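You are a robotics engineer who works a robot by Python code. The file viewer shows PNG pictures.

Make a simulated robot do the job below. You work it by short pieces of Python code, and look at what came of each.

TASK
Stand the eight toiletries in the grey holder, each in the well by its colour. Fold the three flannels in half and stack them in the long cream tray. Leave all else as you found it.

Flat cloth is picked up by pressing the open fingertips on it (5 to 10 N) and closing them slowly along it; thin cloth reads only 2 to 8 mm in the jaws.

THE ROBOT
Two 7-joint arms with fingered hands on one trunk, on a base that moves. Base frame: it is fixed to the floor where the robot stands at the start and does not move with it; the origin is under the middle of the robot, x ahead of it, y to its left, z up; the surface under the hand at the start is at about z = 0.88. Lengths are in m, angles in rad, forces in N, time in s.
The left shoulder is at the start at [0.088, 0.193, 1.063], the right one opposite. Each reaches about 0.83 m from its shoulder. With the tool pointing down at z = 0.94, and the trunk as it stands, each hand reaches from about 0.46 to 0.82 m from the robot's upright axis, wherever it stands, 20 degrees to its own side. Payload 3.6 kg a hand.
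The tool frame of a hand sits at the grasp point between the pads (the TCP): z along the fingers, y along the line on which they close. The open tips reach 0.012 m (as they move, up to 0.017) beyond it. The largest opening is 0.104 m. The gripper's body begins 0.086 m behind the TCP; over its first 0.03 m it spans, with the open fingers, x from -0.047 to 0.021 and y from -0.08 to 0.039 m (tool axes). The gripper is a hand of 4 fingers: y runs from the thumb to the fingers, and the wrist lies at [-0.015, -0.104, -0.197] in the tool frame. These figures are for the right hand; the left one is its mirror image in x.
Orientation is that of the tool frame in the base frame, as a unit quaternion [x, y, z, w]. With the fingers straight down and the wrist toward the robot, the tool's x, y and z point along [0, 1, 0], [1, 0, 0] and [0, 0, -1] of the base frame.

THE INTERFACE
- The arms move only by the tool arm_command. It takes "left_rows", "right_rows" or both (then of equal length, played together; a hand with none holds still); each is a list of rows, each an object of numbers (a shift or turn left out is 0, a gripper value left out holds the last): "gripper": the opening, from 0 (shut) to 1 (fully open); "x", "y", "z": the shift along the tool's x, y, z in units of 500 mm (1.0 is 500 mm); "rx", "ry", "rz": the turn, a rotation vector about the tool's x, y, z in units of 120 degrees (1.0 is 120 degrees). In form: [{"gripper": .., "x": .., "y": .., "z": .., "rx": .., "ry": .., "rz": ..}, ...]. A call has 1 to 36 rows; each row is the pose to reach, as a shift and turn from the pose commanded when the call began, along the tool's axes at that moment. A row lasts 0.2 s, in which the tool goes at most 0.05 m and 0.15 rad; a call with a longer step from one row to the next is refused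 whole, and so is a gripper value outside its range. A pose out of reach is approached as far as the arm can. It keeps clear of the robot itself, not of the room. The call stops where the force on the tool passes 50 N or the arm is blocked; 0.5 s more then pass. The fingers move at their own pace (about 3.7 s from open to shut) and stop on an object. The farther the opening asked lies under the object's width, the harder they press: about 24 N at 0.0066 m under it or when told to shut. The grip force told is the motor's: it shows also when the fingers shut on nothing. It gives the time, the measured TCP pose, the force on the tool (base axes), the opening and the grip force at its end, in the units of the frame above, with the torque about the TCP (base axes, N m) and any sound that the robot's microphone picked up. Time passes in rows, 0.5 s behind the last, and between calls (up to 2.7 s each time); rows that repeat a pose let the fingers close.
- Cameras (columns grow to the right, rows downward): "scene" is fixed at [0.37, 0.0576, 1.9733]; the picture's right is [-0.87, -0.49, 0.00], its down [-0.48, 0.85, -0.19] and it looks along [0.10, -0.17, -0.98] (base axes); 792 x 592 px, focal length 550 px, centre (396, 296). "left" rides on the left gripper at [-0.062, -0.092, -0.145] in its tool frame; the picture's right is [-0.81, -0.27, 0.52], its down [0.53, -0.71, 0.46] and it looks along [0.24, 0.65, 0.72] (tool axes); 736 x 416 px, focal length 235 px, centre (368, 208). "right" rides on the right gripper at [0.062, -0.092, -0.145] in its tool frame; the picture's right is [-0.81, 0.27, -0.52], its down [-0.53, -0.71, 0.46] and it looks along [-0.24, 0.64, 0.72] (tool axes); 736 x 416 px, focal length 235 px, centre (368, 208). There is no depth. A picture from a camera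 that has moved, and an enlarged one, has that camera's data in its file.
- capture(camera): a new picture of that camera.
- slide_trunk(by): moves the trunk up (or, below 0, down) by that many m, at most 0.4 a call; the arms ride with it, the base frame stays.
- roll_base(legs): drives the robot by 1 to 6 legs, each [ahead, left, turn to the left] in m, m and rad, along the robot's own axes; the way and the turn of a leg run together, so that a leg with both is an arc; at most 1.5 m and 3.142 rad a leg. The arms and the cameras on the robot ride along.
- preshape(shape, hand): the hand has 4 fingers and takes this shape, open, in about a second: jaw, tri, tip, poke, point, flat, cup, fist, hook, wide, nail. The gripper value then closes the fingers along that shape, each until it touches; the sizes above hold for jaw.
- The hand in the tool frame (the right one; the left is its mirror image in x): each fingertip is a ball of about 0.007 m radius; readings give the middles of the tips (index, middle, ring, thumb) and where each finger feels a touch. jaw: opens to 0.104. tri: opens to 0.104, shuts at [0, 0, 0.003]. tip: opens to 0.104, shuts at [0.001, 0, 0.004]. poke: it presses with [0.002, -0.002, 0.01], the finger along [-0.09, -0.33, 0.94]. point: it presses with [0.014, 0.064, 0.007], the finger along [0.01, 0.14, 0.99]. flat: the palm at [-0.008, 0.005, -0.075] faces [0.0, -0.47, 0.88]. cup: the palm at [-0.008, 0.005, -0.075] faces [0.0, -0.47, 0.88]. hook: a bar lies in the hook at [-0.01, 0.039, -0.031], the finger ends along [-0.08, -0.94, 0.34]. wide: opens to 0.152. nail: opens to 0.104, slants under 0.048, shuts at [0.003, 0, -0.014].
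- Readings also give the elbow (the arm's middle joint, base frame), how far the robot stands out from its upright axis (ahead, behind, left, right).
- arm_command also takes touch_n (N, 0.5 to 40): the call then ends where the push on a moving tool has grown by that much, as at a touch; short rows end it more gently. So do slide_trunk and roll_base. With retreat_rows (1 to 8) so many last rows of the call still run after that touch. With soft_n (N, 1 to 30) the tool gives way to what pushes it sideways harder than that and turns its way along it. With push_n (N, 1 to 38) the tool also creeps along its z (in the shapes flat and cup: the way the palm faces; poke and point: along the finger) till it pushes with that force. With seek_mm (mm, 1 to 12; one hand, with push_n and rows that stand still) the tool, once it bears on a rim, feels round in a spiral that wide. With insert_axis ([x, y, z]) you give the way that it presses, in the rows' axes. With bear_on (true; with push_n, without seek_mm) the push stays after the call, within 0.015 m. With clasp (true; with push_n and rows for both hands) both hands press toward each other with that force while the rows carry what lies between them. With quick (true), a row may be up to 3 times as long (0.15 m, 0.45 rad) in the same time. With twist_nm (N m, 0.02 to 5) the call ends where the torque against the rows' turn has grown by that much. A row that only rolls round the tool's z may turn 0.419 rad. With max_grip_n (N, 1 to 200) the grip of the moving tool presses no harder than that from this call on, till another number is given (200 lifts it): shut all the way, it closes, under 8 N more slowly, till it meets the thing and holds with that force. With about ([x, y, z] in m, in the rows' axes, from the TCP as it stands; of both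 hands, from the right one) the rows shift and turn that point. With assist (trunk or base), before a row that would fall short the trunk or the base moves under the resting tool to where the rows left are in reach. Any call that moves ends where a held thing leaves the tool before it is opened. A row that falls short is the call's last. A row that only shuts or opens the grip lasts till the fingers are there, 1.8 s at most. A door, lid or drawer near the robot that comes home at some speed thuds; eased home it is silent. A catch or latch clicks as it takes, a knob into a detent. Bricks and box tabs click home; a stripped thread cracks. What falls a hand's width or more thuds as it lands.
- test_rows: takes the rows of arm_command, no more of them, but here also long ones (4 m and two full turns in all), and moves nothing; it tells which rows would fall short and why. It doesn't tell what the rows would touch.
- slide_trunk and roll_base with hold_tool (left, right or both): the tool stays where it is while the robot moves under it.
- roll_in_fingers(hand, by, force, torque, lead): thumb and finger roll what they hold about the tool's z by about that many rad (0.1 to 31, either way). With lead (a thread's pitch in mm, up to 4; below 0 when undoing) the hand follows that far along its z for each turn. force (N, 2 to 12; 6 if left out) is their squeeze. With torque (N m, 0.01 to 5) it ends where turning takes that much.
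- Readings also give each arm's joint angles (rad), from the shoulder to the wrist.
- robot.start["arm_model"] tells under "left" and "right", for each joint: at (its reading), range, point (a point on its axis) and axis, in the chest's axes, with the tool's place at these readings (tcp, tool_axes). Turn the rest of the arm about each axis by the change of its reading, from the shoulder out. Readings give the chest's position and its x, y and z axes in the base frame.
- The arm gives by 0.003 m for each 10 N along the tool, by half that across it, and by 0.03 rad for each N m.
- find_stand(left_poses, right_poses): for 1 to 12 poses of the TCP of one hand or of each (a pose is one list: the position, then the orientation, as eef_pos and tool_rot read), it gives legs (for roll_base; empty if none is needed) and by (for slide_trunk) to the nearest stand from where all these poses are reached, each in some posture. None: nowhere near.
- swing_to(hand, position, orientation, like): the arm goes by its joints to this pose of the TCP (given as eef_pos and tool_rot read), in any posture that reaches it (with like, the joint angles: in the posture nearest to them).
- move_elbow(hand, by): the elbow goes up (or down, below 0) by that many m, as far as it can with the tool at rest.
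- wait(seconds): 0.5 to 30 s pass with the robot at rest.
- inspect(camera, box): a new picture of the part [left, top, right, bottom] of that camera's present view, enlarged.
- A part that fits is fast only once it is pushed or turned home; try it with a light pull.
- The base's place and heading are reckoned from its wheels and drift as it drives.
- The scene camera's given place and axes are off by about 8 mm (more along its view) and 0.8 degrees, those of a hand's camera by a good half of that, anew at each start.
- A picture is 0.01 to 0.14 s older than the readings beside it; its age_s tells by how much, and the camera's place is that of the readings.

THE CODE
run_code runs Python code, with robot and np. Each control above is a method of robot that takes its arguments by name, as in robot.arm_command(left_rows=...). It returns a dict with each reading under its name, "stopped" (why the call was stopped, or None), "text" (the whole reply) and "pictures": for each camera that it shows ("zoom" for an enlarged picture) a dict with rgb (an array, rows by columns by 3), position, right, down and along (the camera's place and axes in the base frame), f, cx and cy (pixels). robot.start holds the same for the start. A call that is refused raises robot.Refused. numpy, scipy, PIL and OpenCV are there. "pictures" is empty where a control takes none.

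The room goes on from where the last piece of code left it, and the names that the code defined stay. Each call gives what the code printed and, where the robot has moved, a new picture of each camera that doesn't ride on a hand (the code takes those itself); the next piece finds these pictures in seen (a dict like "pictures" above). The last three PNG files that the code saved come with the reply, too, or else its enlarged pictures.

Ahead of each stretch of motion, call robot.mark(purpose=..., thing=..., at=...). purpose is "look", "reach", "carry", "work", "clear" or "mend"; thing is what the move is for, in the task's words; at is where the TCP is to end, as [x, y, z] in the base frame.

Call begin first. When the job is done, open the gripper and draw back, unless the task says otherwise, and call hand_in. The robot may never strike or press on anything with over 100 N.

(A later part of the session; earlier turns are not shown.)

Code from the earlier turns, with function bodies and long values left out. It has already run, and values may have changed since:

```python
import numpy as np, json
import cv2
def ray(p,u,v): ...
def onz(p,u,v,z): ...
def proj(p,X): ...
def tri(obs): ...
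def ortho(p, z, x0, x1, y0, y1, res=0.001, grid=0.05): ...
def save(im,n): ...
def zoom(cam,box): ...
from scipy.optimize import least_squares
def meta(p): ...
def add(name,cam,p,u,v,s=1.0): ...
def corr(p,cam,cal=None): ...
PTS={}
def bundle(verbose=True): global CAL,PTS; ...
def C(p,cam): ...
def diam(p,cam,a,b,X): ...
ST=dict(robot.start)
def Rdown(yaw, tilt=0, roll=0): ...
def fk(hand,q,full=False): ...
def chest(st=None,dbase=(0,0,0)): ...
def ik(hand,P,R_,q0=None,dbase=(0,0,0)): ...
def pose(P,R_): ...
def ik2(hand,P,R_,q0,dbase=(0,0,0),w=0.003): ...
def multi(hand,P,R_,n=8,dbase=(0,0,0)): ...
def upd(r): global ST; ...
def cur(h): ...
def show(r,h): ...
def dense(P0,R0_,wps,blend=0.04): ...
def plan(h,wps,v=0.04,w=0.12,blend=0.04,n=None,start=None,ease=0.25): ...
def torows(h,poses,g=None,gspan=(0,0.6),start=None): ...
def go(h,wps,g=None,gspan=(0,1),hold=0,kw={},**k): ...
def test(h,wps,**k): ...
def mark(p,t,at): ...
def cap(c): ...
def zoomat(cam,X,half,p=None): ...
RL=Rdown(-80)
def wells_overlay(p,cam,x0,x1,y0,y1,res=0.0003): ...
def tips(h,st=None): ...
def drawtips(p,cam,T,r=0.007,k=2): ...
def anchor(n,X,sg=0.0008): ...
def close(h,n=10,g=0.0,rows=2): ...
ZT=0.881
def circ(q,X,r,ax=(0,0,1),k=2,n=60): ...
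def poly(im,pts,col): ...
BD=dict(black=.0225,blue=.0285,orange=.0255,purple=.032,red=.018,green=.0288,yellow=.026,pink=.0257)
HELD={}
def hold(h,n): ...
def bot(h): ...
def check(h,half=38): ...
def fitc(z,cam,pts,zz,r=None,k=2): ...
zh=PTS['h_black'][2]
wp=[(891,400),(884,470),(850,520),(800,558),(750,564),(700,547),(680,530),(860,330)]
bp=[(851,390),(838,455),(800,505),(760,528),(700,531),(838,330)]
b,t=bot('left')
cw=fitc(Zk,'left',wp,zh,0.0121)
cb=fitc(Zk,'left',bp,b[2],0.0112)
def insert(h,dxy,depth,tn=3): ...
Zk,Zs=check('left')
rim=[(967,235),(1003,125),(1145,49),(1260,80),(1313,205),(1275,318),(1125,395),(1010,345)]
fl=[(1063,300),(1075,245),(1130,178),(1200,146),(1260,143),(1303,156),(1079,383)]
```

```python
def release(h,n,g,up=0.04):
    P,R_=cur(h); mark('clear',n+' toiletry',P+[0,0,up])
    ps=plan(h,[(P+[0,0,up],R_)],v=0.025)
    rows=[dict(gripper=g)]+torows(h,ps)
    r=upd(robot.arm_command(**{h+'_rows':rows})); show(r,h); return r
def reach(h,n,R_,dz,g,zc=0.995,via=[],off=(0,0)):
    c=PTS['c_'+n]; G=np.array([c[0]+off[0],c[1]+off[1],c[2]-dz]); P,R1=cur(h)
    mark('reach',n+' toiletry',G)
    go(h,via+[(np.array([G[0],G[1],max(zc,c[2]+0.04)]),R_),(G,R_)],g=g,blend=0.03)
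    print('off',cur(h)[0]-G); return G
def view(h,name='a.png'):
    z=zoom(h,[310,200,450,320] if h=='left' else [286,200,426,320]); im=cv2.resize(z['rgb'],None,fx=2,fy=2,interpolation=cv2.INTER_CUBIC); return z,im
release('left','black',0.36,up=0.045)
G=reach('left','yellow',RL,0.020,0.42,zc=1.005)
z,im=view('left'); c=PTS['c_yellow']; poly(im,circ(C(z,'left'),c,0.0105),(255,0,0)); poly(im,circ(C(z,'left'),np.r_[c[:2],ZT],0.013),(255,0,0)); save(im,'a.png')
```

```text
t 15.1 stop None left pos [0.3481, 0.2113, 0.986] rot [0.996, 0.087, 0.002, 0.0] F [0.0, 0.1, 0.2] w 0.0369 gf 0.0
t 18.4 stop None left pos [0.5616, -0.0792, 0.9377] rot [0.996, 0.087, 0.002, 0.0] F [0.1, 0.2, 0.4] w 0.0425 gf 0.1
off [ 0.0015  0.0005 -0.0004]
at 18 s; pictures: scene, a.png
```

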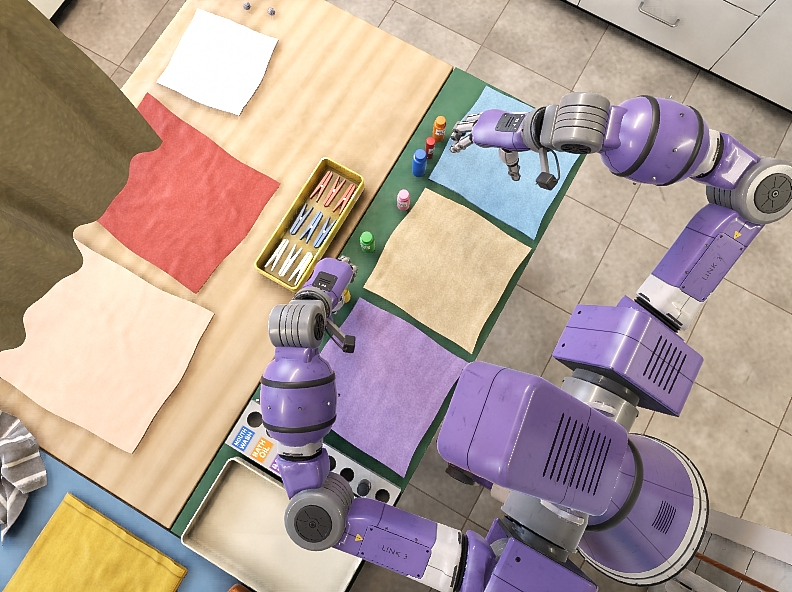

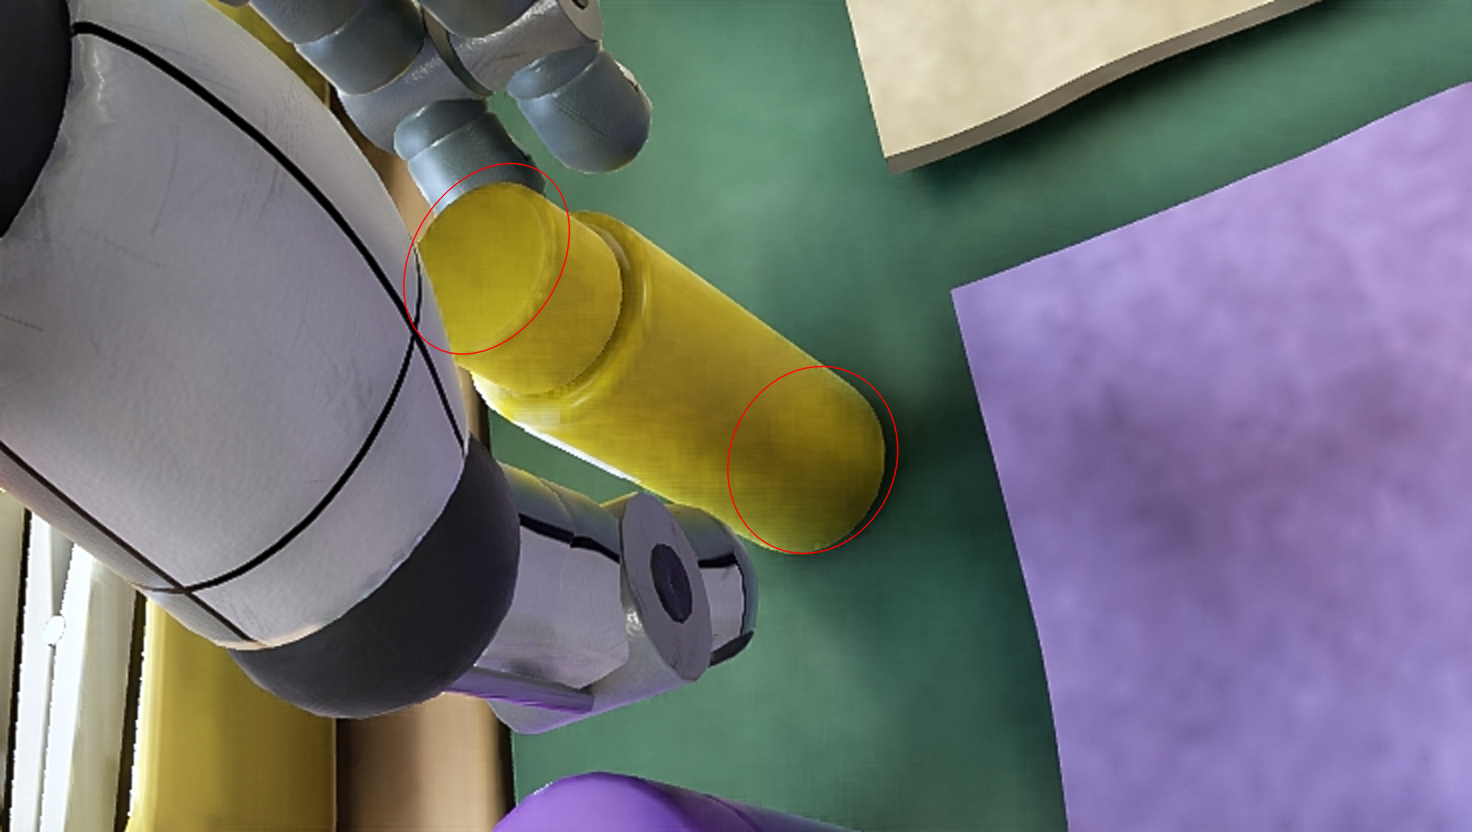

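```python
import re
def touchc(r,h):
    l=[l for l in r['text'].split('\n') if l.startswith(h+'_touch')]
    if not l: return None
    P=np.array([[float(v) for v in m.split(',')] for m in re.findall(r'\[([-0-9., e]+)\]',l[0])]); return P
def centre_from_tips(h,d):
    T=np.array(ST[h+'_fingertips'])[[0,1,3],:2]
    s=least_squares(lambda c:np.linalg.norm(T-c[:2],axis=1)-c[2],[0,0,d/2+0.006],x_scale=1e-3); return s.x
def hold2(h,n):
    P,R_=cur(h); c=centre_from_tips(h,BD[n]); print('centre by tips',c)
    ax=P+R_.apply([c[0],c[1],0]); top=PTS['c_'+n][2]
    HELD[h]=(n,R_.inv().apply(np.array([ax[0],ax[1],ZT])-P),R_.inv().apply(np.array([ax[0],ax[1],top])-P)); print(HELD[h],ax-PTS['c_'+n])
def carry(h,n,R_,lift=0.075,via=[],woff=(-0.0008,0),over=0.03):
    P,R1=cur(h); W=PTS['h_'+n]+[woff[0],woff[1],0]; T=W+[0,0,0.007]-R_.apply(HELD[h][1])
    mark('carry',n+' toiletry',T-[0,0,0.027])
    return go(h,[(P+[0,0,lift],R1)]+via+[(T+[0,0,over],R_),(T,R_)],blend=0.03)
WD=dict(blue=.0298,orange=.027,purple=.0335,red=.0197,green=.0302,yellow=.0272,black=.024,pink=.0272)
r=close('left'); hold2('left','yellow')
carry('left','yellow',RL,over=0.045)
Zk,Zs=check('left')
```

```text
t 20.5 stop None left pos [0.5615, -0.0794, 0.9376] rot [0.996, 0.087, 0.002, 0.0] F [0.1, 0.2, 0.2] w 0.0155 gf 8.1
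[[-0.0081, 0.0138, 0.0034], [0.0087, 0.0142, 0.0044], [0.0253, -0.0061, -0.0631], [0.0002, -0.0193, 0.0029]] ['left_touch: [[-0.0073, 0.0089, 0.0036], [0.006, 0.0088, 0.0035], -, [0.0, -0.0126, 0.0024]]']
centre by tips [ 0.0007 -0.0016  0.0177]
('yellow', array([ 0.0004, -0.0016,  0.0566]), array([ 0.0008, -0.0016, -0.0205])) [ 0.0017  0.002  -0.0205]
t 23.9 stop None left pos [0.3843, 0.2092, 0.9752] rot [0.996, 0.087, -0.003, -0.001] F [0.1, 0.1, -0.1] w 0.0146 gf 10.3
bottom [0.3841 0.2109 0.9186] well [0.3862 0.2106 0.9109] diff [ 0.0021 -0.0004 -0.0077]
at 24 s; pictures: scene, left_chk.png, scene_chk.png
```

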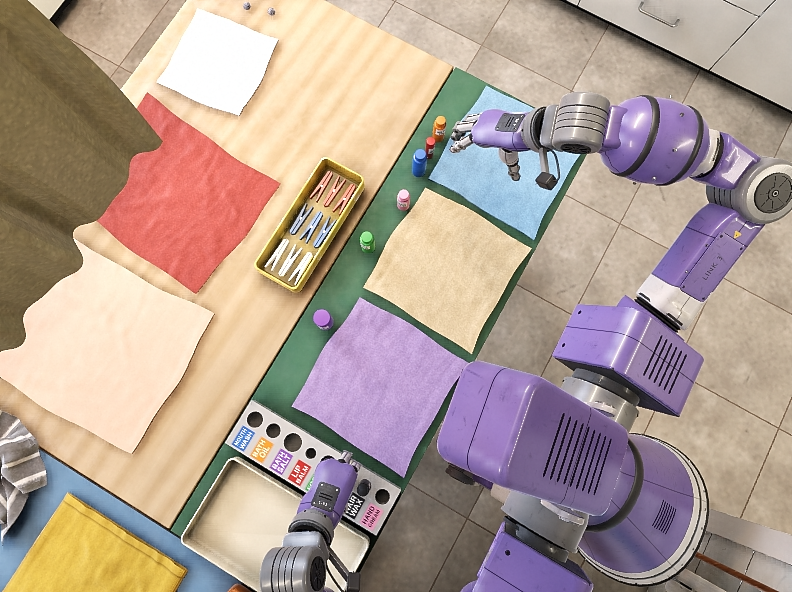

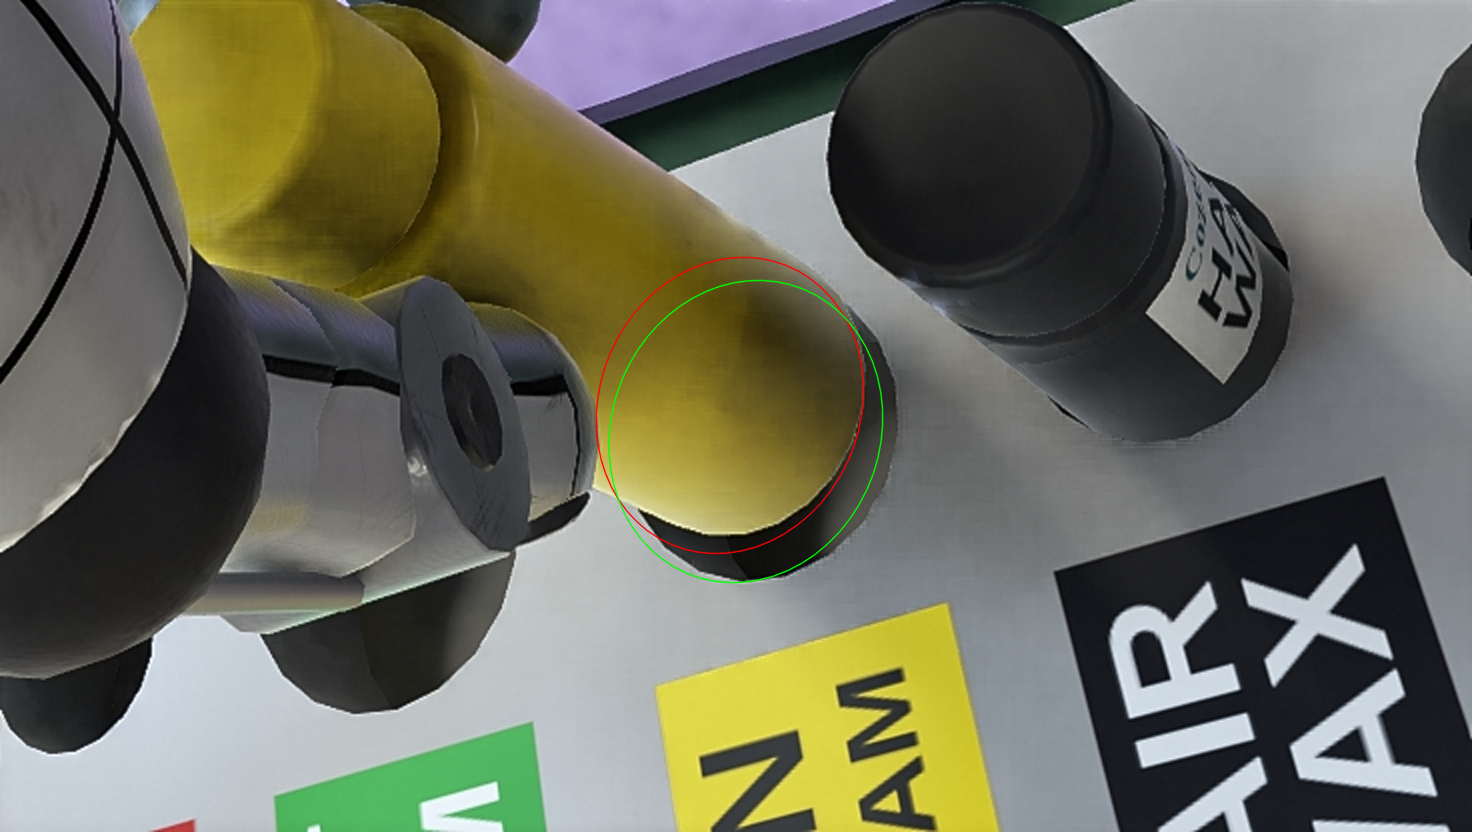

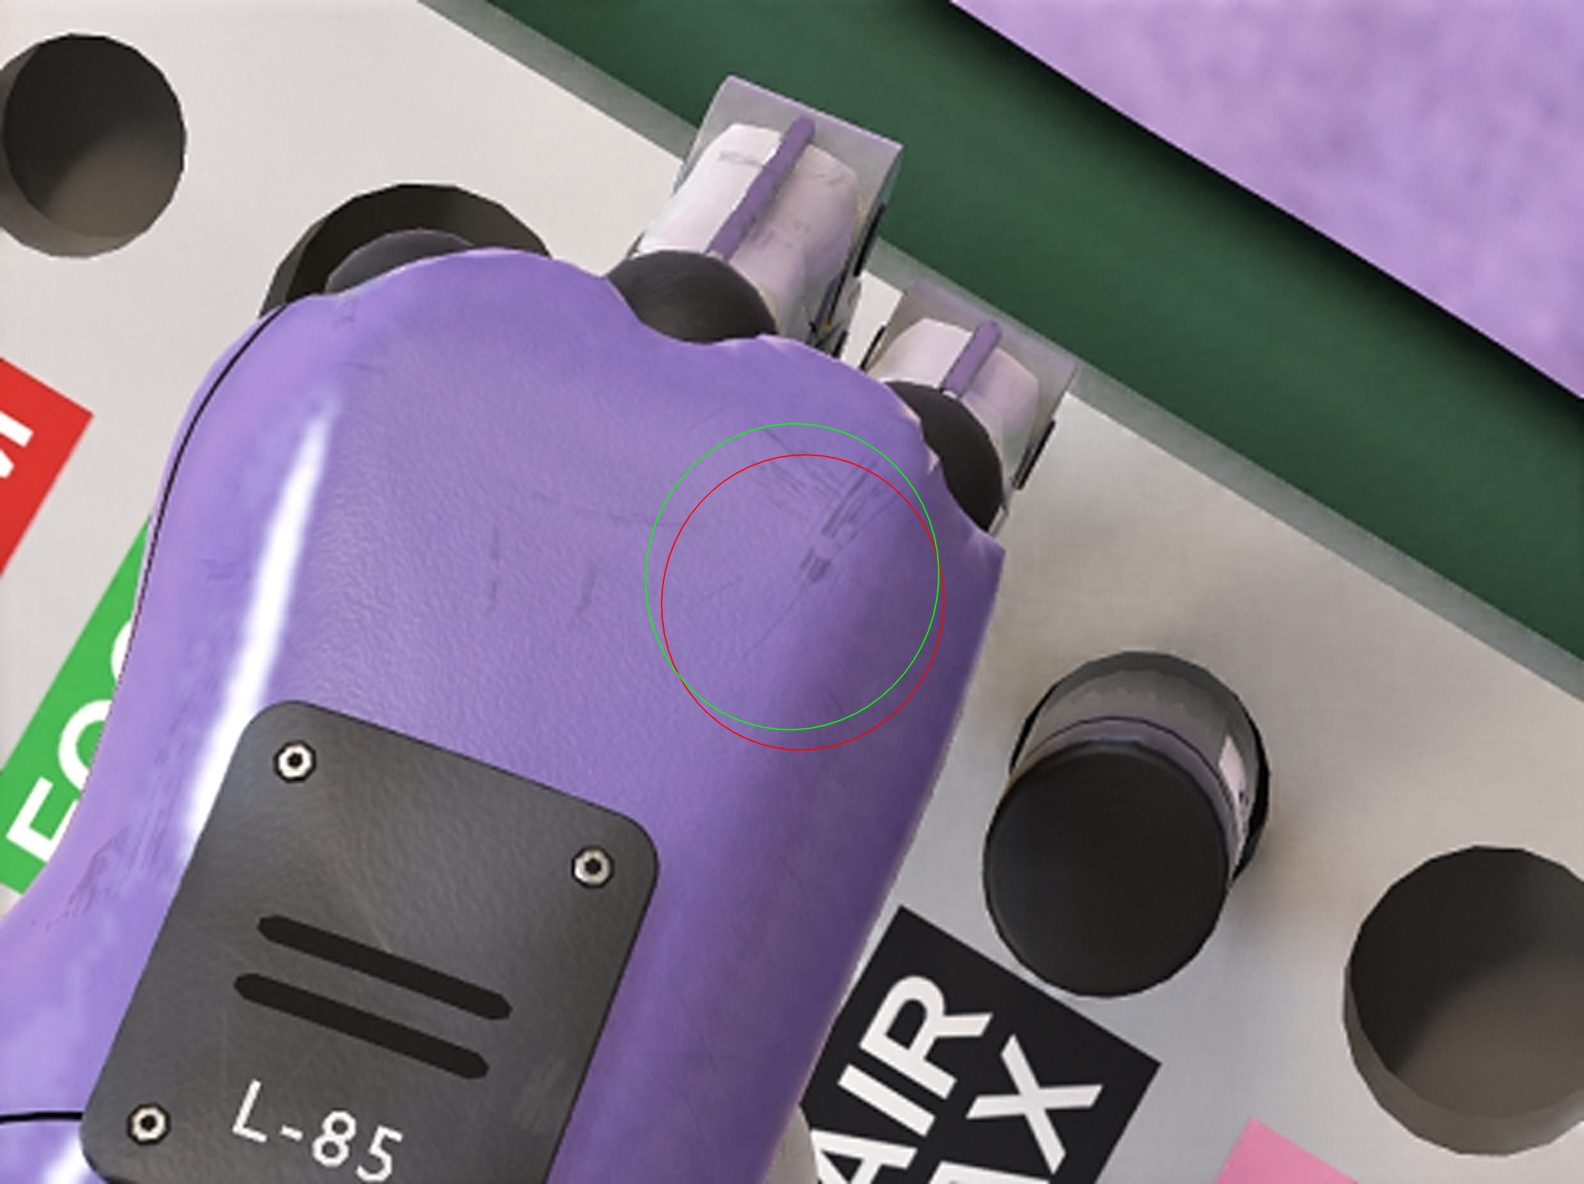

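```python
def align(h,z,wp,bp,fil=0.0012):
    n=HELD[h][0]; b,t=bot(h)
    cw=fitc(z,h,wp,zh,WD[n]/2); cb=fitc(z,h,bp,b[2]+fil,BD[n]/2-0.0003)
    print('well',cw,fitc(z,h,wp,zh),'bottle',cb,fitc(z,h,bp,b[2]+fil),'shift',cw[0]-cb[0]); return cw[0]-cb[0]
d=align('left',Zk,[(872,335),(897,400),(888,475),(850,535),(800,570),(752,581),(690,564),(650,528)],[(848,315),(863,385),(850,445),(815,498),(770,527),(722,535),(665,522)])
assert np.linalg.norm(d)<0.003
r=insert('left',d,0.036)
```

```text
well (array([0.3848, 0.2108]), np.float64(0.0002485572575427926)) (array([0.3847, 0.211 ]), np.float64(0.02680916550579955)) bottle (array([0.3832, 0.2104]), np.float64(0.00018106980536730134)) (array([0.383 , 0.2107]), np.float64(0.02476995141378659)) shift [0.0016 0.0004]
t 26.3 stop stopped in row 9 (left hand): the force on the tool changed by as much as was asked; the commanded pose now lies on the row's line, as far along as the tool got left pos [0.3862, 0.209, 0.9474] rot [0.996, 0.087, -0.003, -0.001] F [-0.2, 0.0, 0.8] w 0.0148 gf 10.1
bottom [0.386  0.2107 0.8908] [[-0.0081, 0.0138, 0.0034], [0.0072, 0.0129, 0.0044], [0.0253, -0.0046, -0.0663], [0.0002, -0.0193, 0.0029]]
at 26 s; pictures: scene
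```

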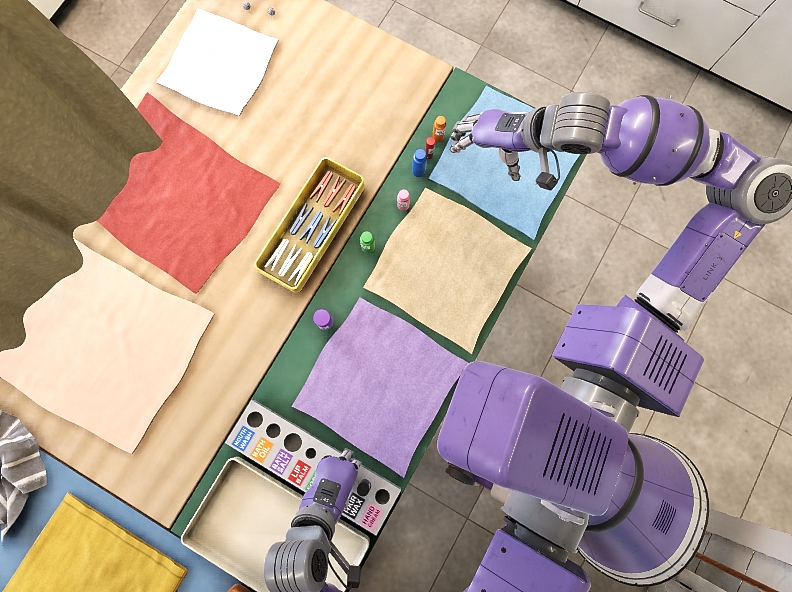

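```python
release('left','yellow',0.38,up=0.045)
c=PTS['c_green']; test('left',[(c+[0,0,0.05],RL),(c-[0,0,0.018],RL)])
G=reach('left','green',RL,0.018,0.45,zc=1.0,off=(0.0005,0))
z,im=view('left'); poly(im,circ(C(z,'left'),c,0.0105),(255,0,0)); poly(im,circ(C(z,'left'),np.r_[c[:2],ZT],0.014),(255,0,0)); save(im,'a.png')
```

```text
t 28.8 stop None left pos [0.3861, 0.2094, 0.9929] rot [0.996, 0.087, -0.003, -0.002] F [-0.2, 0.0, 0.1] w 0.0389 gf 0.0
every row is in reach
left fingertips at the last pose, as now bent (base frame): [[0.565, -0.221, 0.93], [0.582, -0.219, 0.93], [0.592, -0.182, 0.99], [0.564, -0.166, 0.931]]
t 32.5 stop None left pos [0.5691, -0.1936, 0.9339] rot [0.996, 0.087, -0.001, 0.001] F [0.2, 0.0, 0.2] w 0.0449 gf 0.0
off [ 0.0001 -0.0002  0.0011]
at 33 s; pictures: scene, a.png
```

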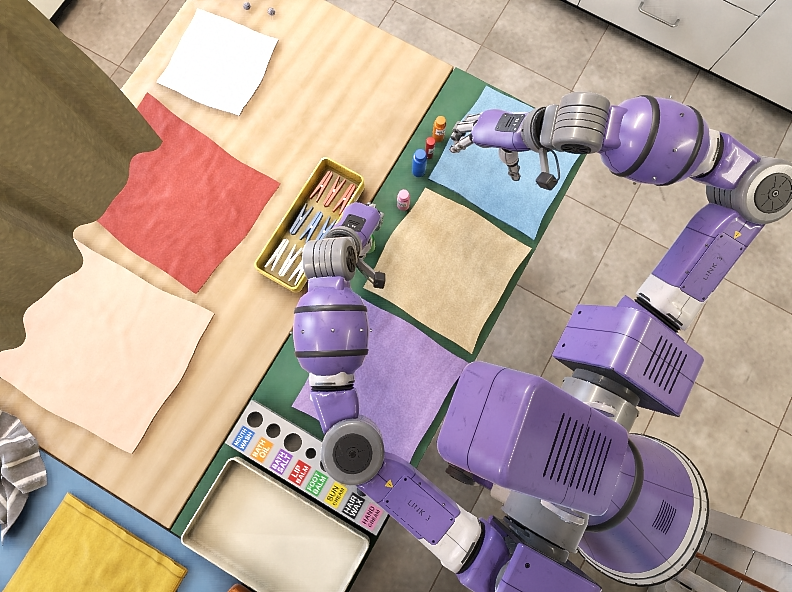

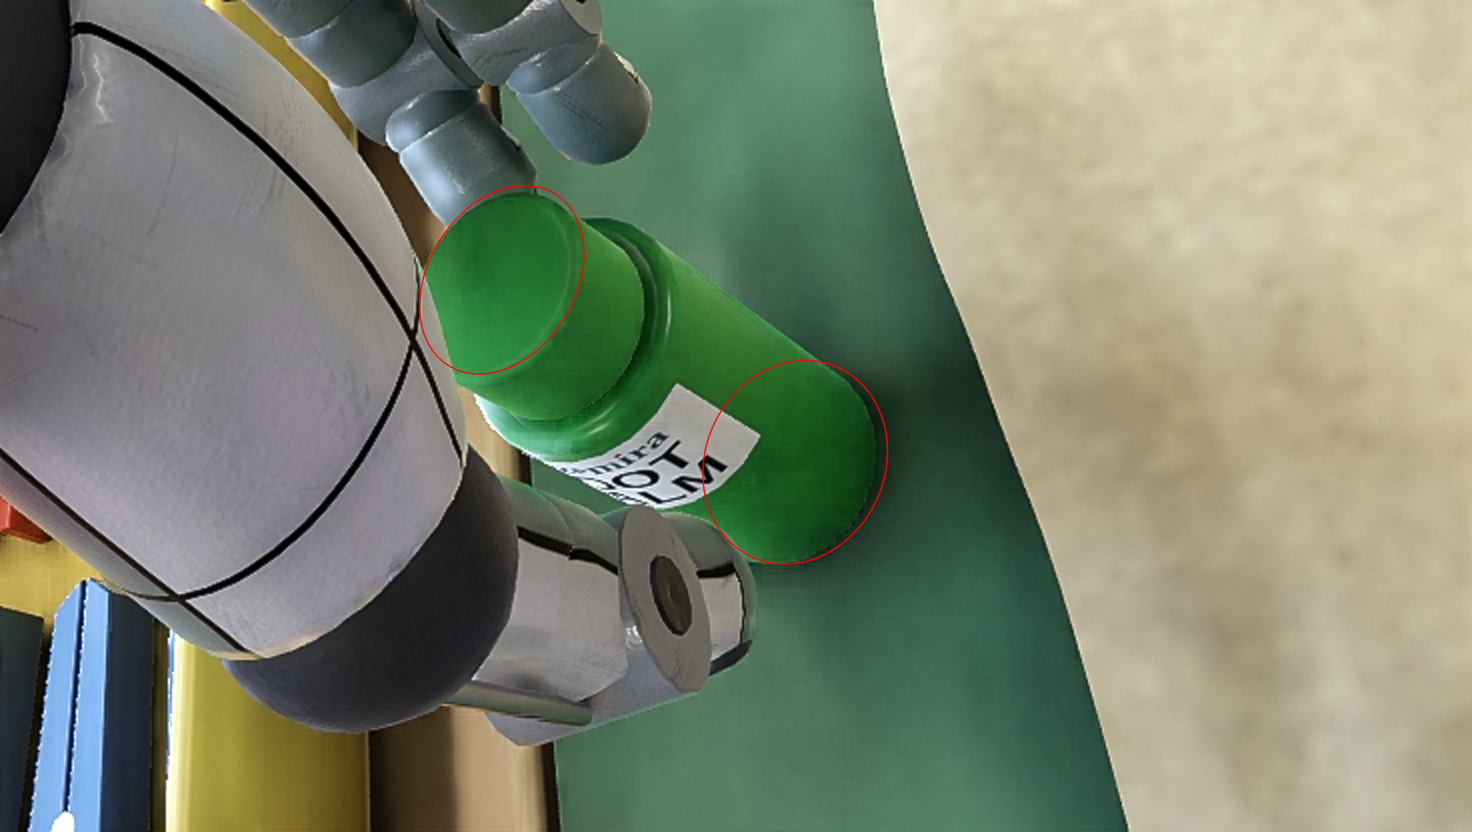

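```python
ZTray=zoom('scene',[170,440,380,592]); save(ortho(C(ZTray,'scene'),0.92,0.26,0.64,0.15,0.52,res=0.0005,grid=0.02),'tray.png')
BD.update(yellow=.0253,green=.0283,blue=.028,orange=.0252,pink=.0253,purple=.0317,red=.0178)
r=close('left'); hold2('left','green')
carry('left','green',RL,over=0.045,woff=(-0.0003,0))
def check(h,half=38):
    n=HELD[h][0]; b,t=bot(h); W=PTS['h_'+n]
    z=zoomat(h,(b+W)/2,half); q=C(z,h); im=cv2.resize(z['rgb'],None,fx=2,fy=2,interpolation=cv2.INTER_CUBIC)
    poly(im,circ(q,b,BD[n]/2,t-b),(255,0,0)); poly(im,circ(q,W,WD[n]/2),(0,255,255)); save(im,h+'_chk.png')
    print('bottom',b,'well',W,'diff',W-b); return z
Zk=check('left')
```

```text
t 34.4 stop None left pos [0.5692, -0.1936, 0.9339] rot [0.996, 0.087, -0.002, 0.001] F [0.2, 0.1, 0.2] w 0.018 gf 10.2
[[-0.0084, 0.016, 0.0039], [0.0092, 0.0172, 0.0045], [0.0249, -0.0069, -0.0617], [-0.0003, -0.0195, 0.0031]] ['left_touch: [[-0.0058, 0.0119, 0.0042], [0.0072, 0.0126, 0.0045], -, [-0.0009, -0.014, 0.003]]']
centre by tips [ 0.0016 -0.0004  0.0192]
('green', array([ 0.0018, -0.0005,  0.0529]), array([ 0.0015, -0.0004, -0.0169])) [ 0.0022  0.0005 -0.0169]
t 38.5 stop None left pos [0.4237, 0.2095, 0.9689] rot [0.996, 0.087, 0.003, 0.001] F [0.1, 0.1, -0.1] w 0.018 gf 10.2
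bottom [0.4257 0.2102 0.916 ] well [0.4268 0.2098 0.9109] diff [ 0.0011 -0.0004 -0.0051]
at 38 s; pictures: scene, tray.png, left_chk.png
```

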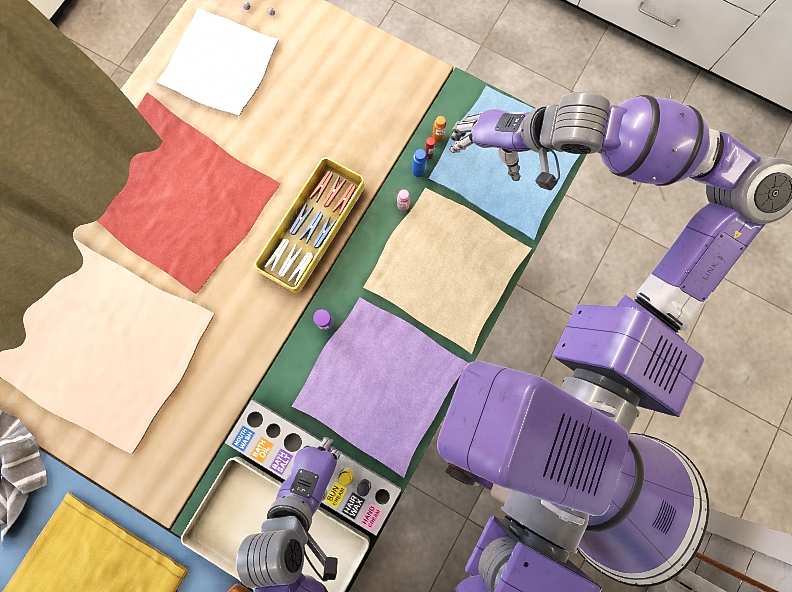

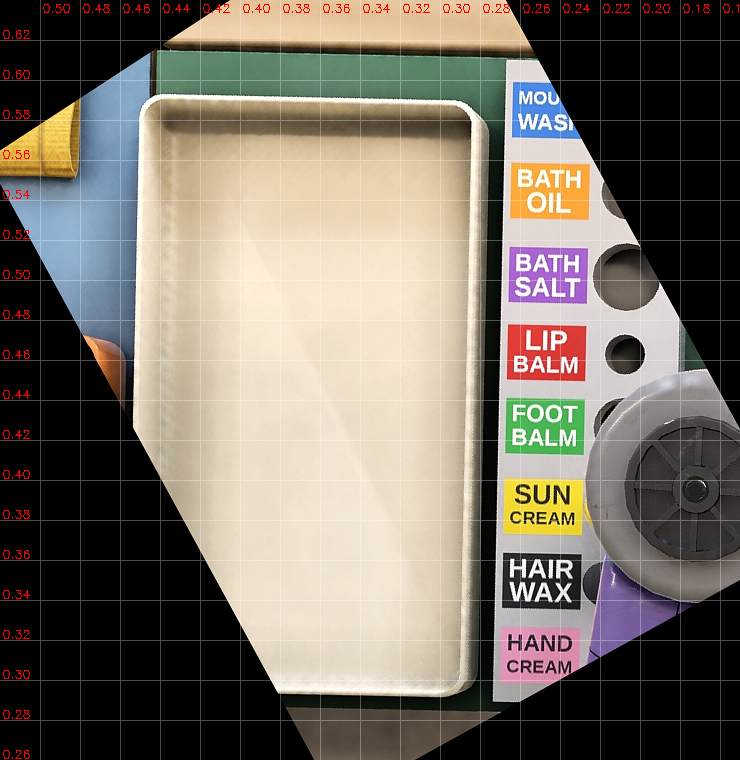

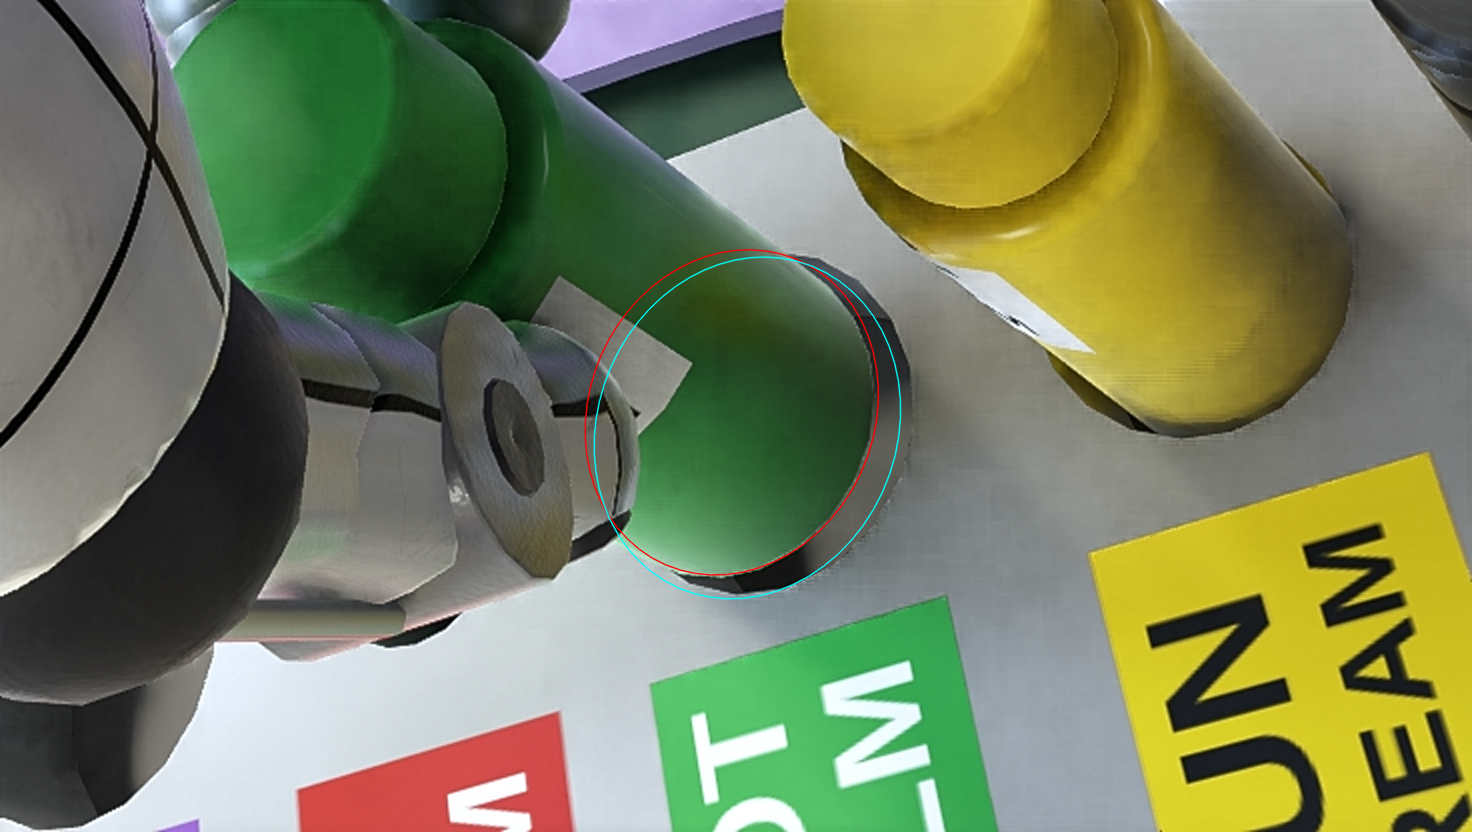

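```python
d=align('left',Zk,[(812,255),(858,280),(893,323),(912,385),(905,465),(870,535),(812,582),(742,594),(690,582)],[(835,292),(865,345),(874,405),(862,470),(825,530),(770,567),(715,577)])
assert np.linalg.norm(d)<0.003
r=insert('left',d,0.036)
assert bot('left')[0][2]<0.894
release('left','green',0.42,up=0.048)
c=PTS['c_purple']
G=reach('left','purple',RL,0.011,0.5,zc=0.995,off=(0.0005,0))
z,im=view('left'); poly(im,circ(C(z,'left'),c,0.016),(255,0,0)); poly(im,circ(C(z,'left'),np.r_[c[:2],ZT],0.016),(255,0,0)); save(im,'a.png')
```

```text
well (array([0.4254, 0.2099]), np.float64(0.00024883196521527026)) (array([0.4254, 0.2099]), np.float64(0.03026031748779381)) bottle (array([0.4253, 0.2112]), np.float64(0.00015720396661130127)) (array([0.4252, 0.2112]), np.float64(0.02761329250914304)) shift [ 0.0001 -0.0013]
t 40.8 stop stopped in row 9 (left hand): the force on the tool changed by as much as was asked; the commanded pose now lies on the row's line, as far along as the tool got left pos [0.4247, 0.2076, 0.9436] rot [0.996, 0.087, 0.003, 0.001] F [0.2, -0.2, 0.9] w 0.018 gf 9.5
bottom [0.4267 0.2083 0.8907] [[-0.0084, 0.016, 0.0039], [0.0092, 0.0172, 0.0045], [0.0247, -0.0055, -0.065], [-0.0003, -0.0195, 0.0031]]
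t 43.0 stop None left pos [0.4243, 0.2077, 0.9919] rot [0.996, 0.087, 0.004, 0.001] F [0.1, 0.1, 0.0] w 0.0422 gf 0.0
t 45.8 stop None left pos [0.5678, -0.0166, 0.9282] rot [0.996, 0.087, -0.003, 0.001] F [0.1, 0.2, 0.3] w 0.0517 gf 0.1
off [ 0.0002  0.0007 -0.0007]
at 46 s; pictures: scene, a.png
```

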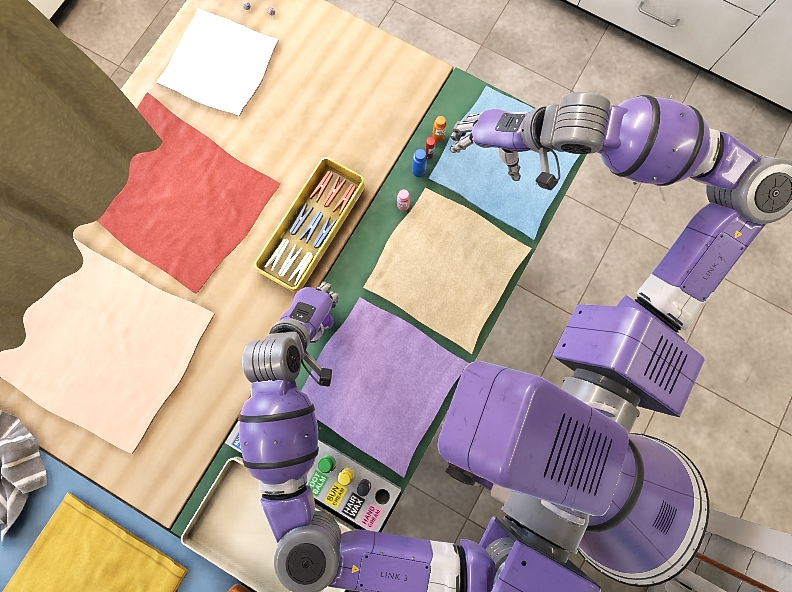

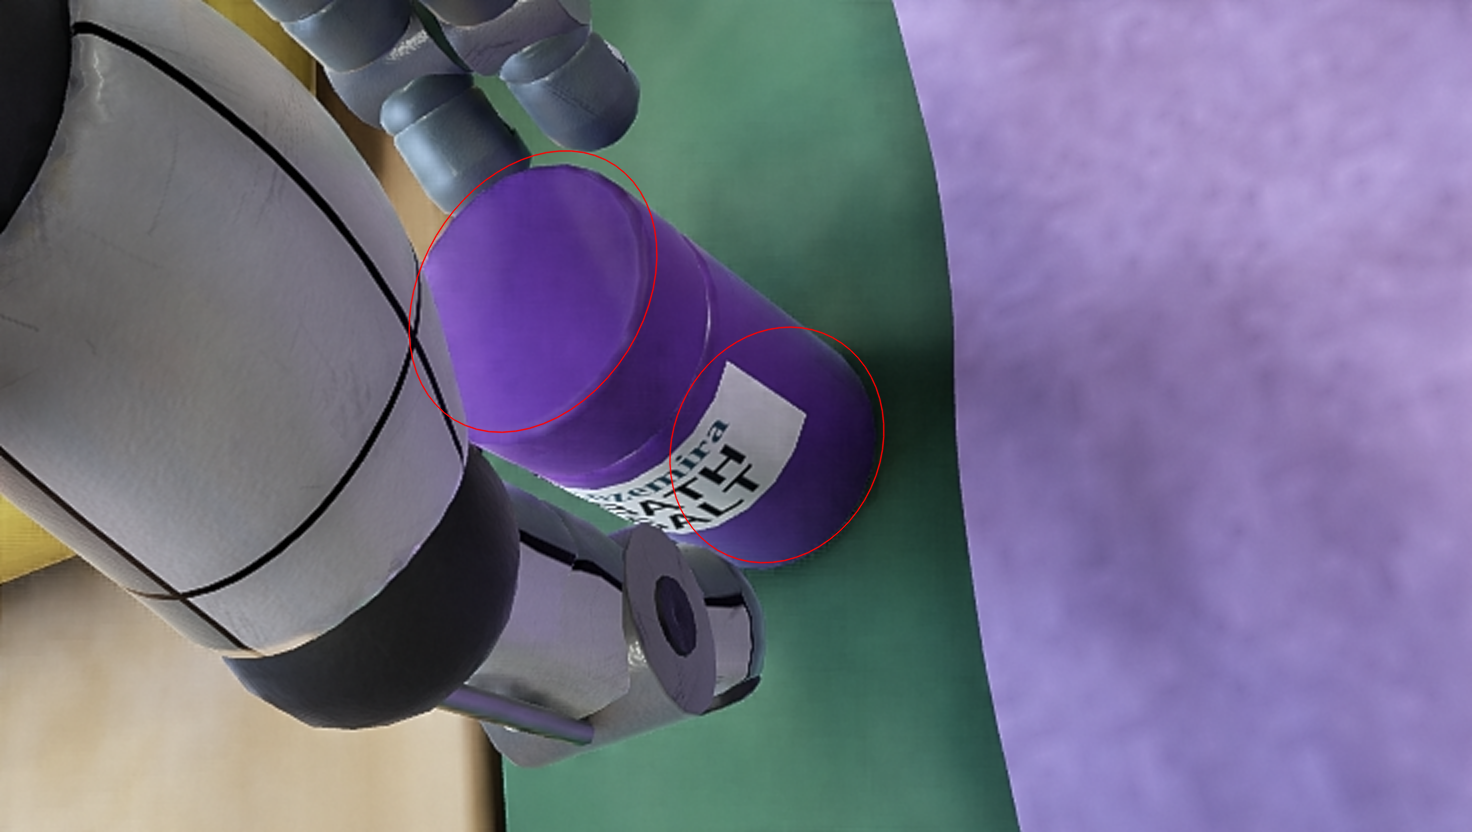

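```python
r=close('left'); hold2('left','purple')
carry('left','purple',RL,lift=0.06,over=0.025,woff=(-0.0003,0))
Zk=check('left')
```

```text
t 47.9 stop None left pos [0.5678, -0.0166, 0.9282] rot [0.996, 0.087, -0.003, 0.001] F [0.0, 0.3, 0.4] w 0.0258 gf 9.7
[[-0.0088, 0.0184, 0.0039], [0.0084, 0.019, 0.0051], [0.0252, -0.0066, -0.0617], [0.0004, -0.0209, 0.003]] ['left_touch: [[-0.0075, 0.0137, 0.003], [0.0068, 0.0139, 0.0042], -, [0.0002, -0.0162, 0.0027]]']
centre by tips [ 0.0005 -0.0002  0.0207]
('purple', array([ 0.0007, -0.0002,  0.0472]), array([ 0.0004, -0.0001, -0.0117])) [ 0.0012  0.0009 -0.0117]
t 50.5 stop None left pos [0.5008, 0.2074, 0.9656] rot [0.996, 0.087, 0.001, 0.001] F [0.2, 0.1, 0.1] w 0.025 gf 9.9
bottom [0.5016 0.2077 0.9184] well [0.5024 0.2077 0.9109] diff [ 0.0008  0.0001 -0.0075]
at 51 s; pictures: scene, left_chk.png
```

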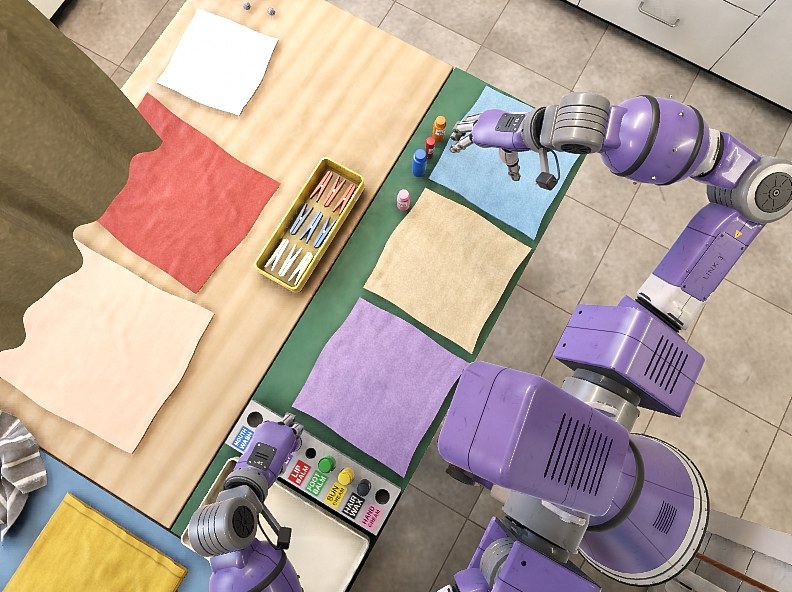

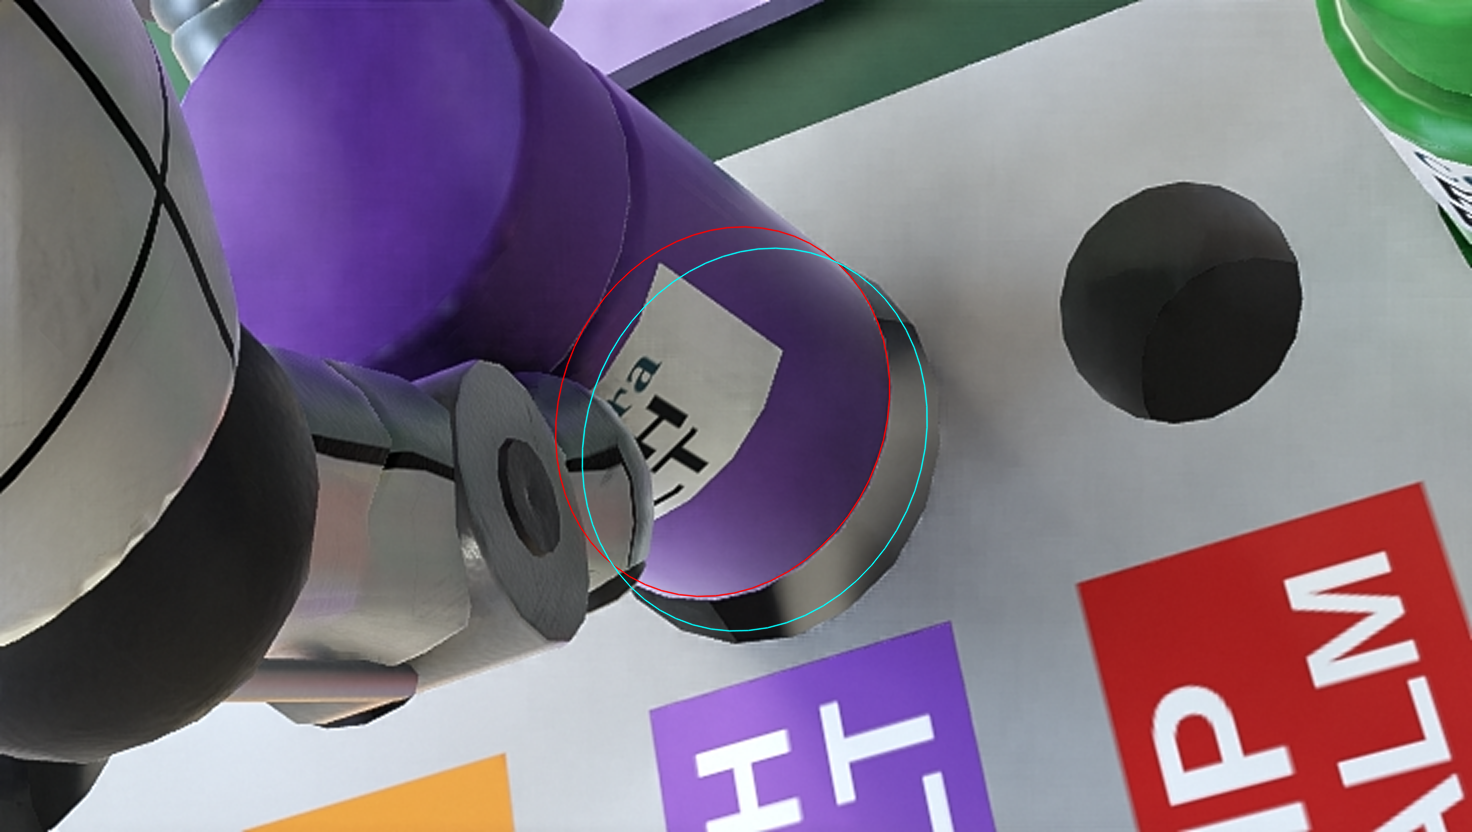

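```python
print('red well',fitc(Zk,'left',[(1060,305),(1085,228),(1182,182),(1275,220),(1302,290),(1270,378),(1175,423),(1090,388)],zh),PTS['h_red'])
d=align('left',Zk,[(880,285),(912,325),(938,400),(932,485),(895,565),(830,620),(742,643),(680,630),(640,600)],[(848,275),(880,330),(890,395),(878,465),(835,535),(770,585),(705,600),(645,590)],fil=0.0007)
assert np.linalg.norm(d)<0.003
r=insert('left',d,0.036)
assert bot('left')[0][2]<0.894
P,R_=cur('left'); PK=np.array([0.47,0.43,1.06]); mark('clear','purple toiletry',PK)
ps=plan('left',[(P+[0,0,0.08],R_),(PK,Rdown(-85))],blend=0.04)
r=upd(robot.arm_command(left_rows=[dict(gripper=0.48)]+torows('left',ps))); show(r,'left'); print(r['left_elbow'],r['stands out'])
L2=cap('left'); save(cv2.resize(L2['rgb'],None,fx=2,fy=2,interpolation=cv2.INTER_CUBIC),'l.png')
```

```text
red well (array([0.4629, 0.2093]), np.float64(0.020335610188532926)) [0.4638 0.2086 0.9109]
well (array([0.5015, 0.209 ]), np.float64(0.00043875573351890435)) (array([0.5017, 0.2087]), np.float64(0.03414775897823792)) bottle (array([0.5011, 0.2085]), np.float64(0.0003265384740620738)) (array([0.5014, 0.2082]), np.float64(0.031833972792209037)) shift [0.0004 0.0005]
t 53.0 stop stopped in row 9 (left hand): the force on the tool changed by as much as was asked; the commanded pose now lies on the row's line, as far along as the tool got left pos [0.5012, 0.2072, 0.9382] rot [0.996, 0.088, 0.001, 0.001] F [0.1, 0.3, 1.3] w 0.0248 gf 9.4
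bottom [0.502  0.2075 0.891 ] [[-0.0082, 0.0188, 0.0038], [0.0084, 0.019, 0.0051], [0.0251, -0.004, -0.0658], [0.0004, -0.0209, 0.003]]
t 56.7 stop None left pos [0.4696, 0.4299, 1.0604] rot [0.999, 0.044, 0.002, -0.002] F [0.1, 0.0, 0.1] w 0.0498 gf 0.1
[0.229, 0.467, 1.122] [0.52, 0.28, 0.61, 0.55]
at 57 s; pictures: scene, l.png
```

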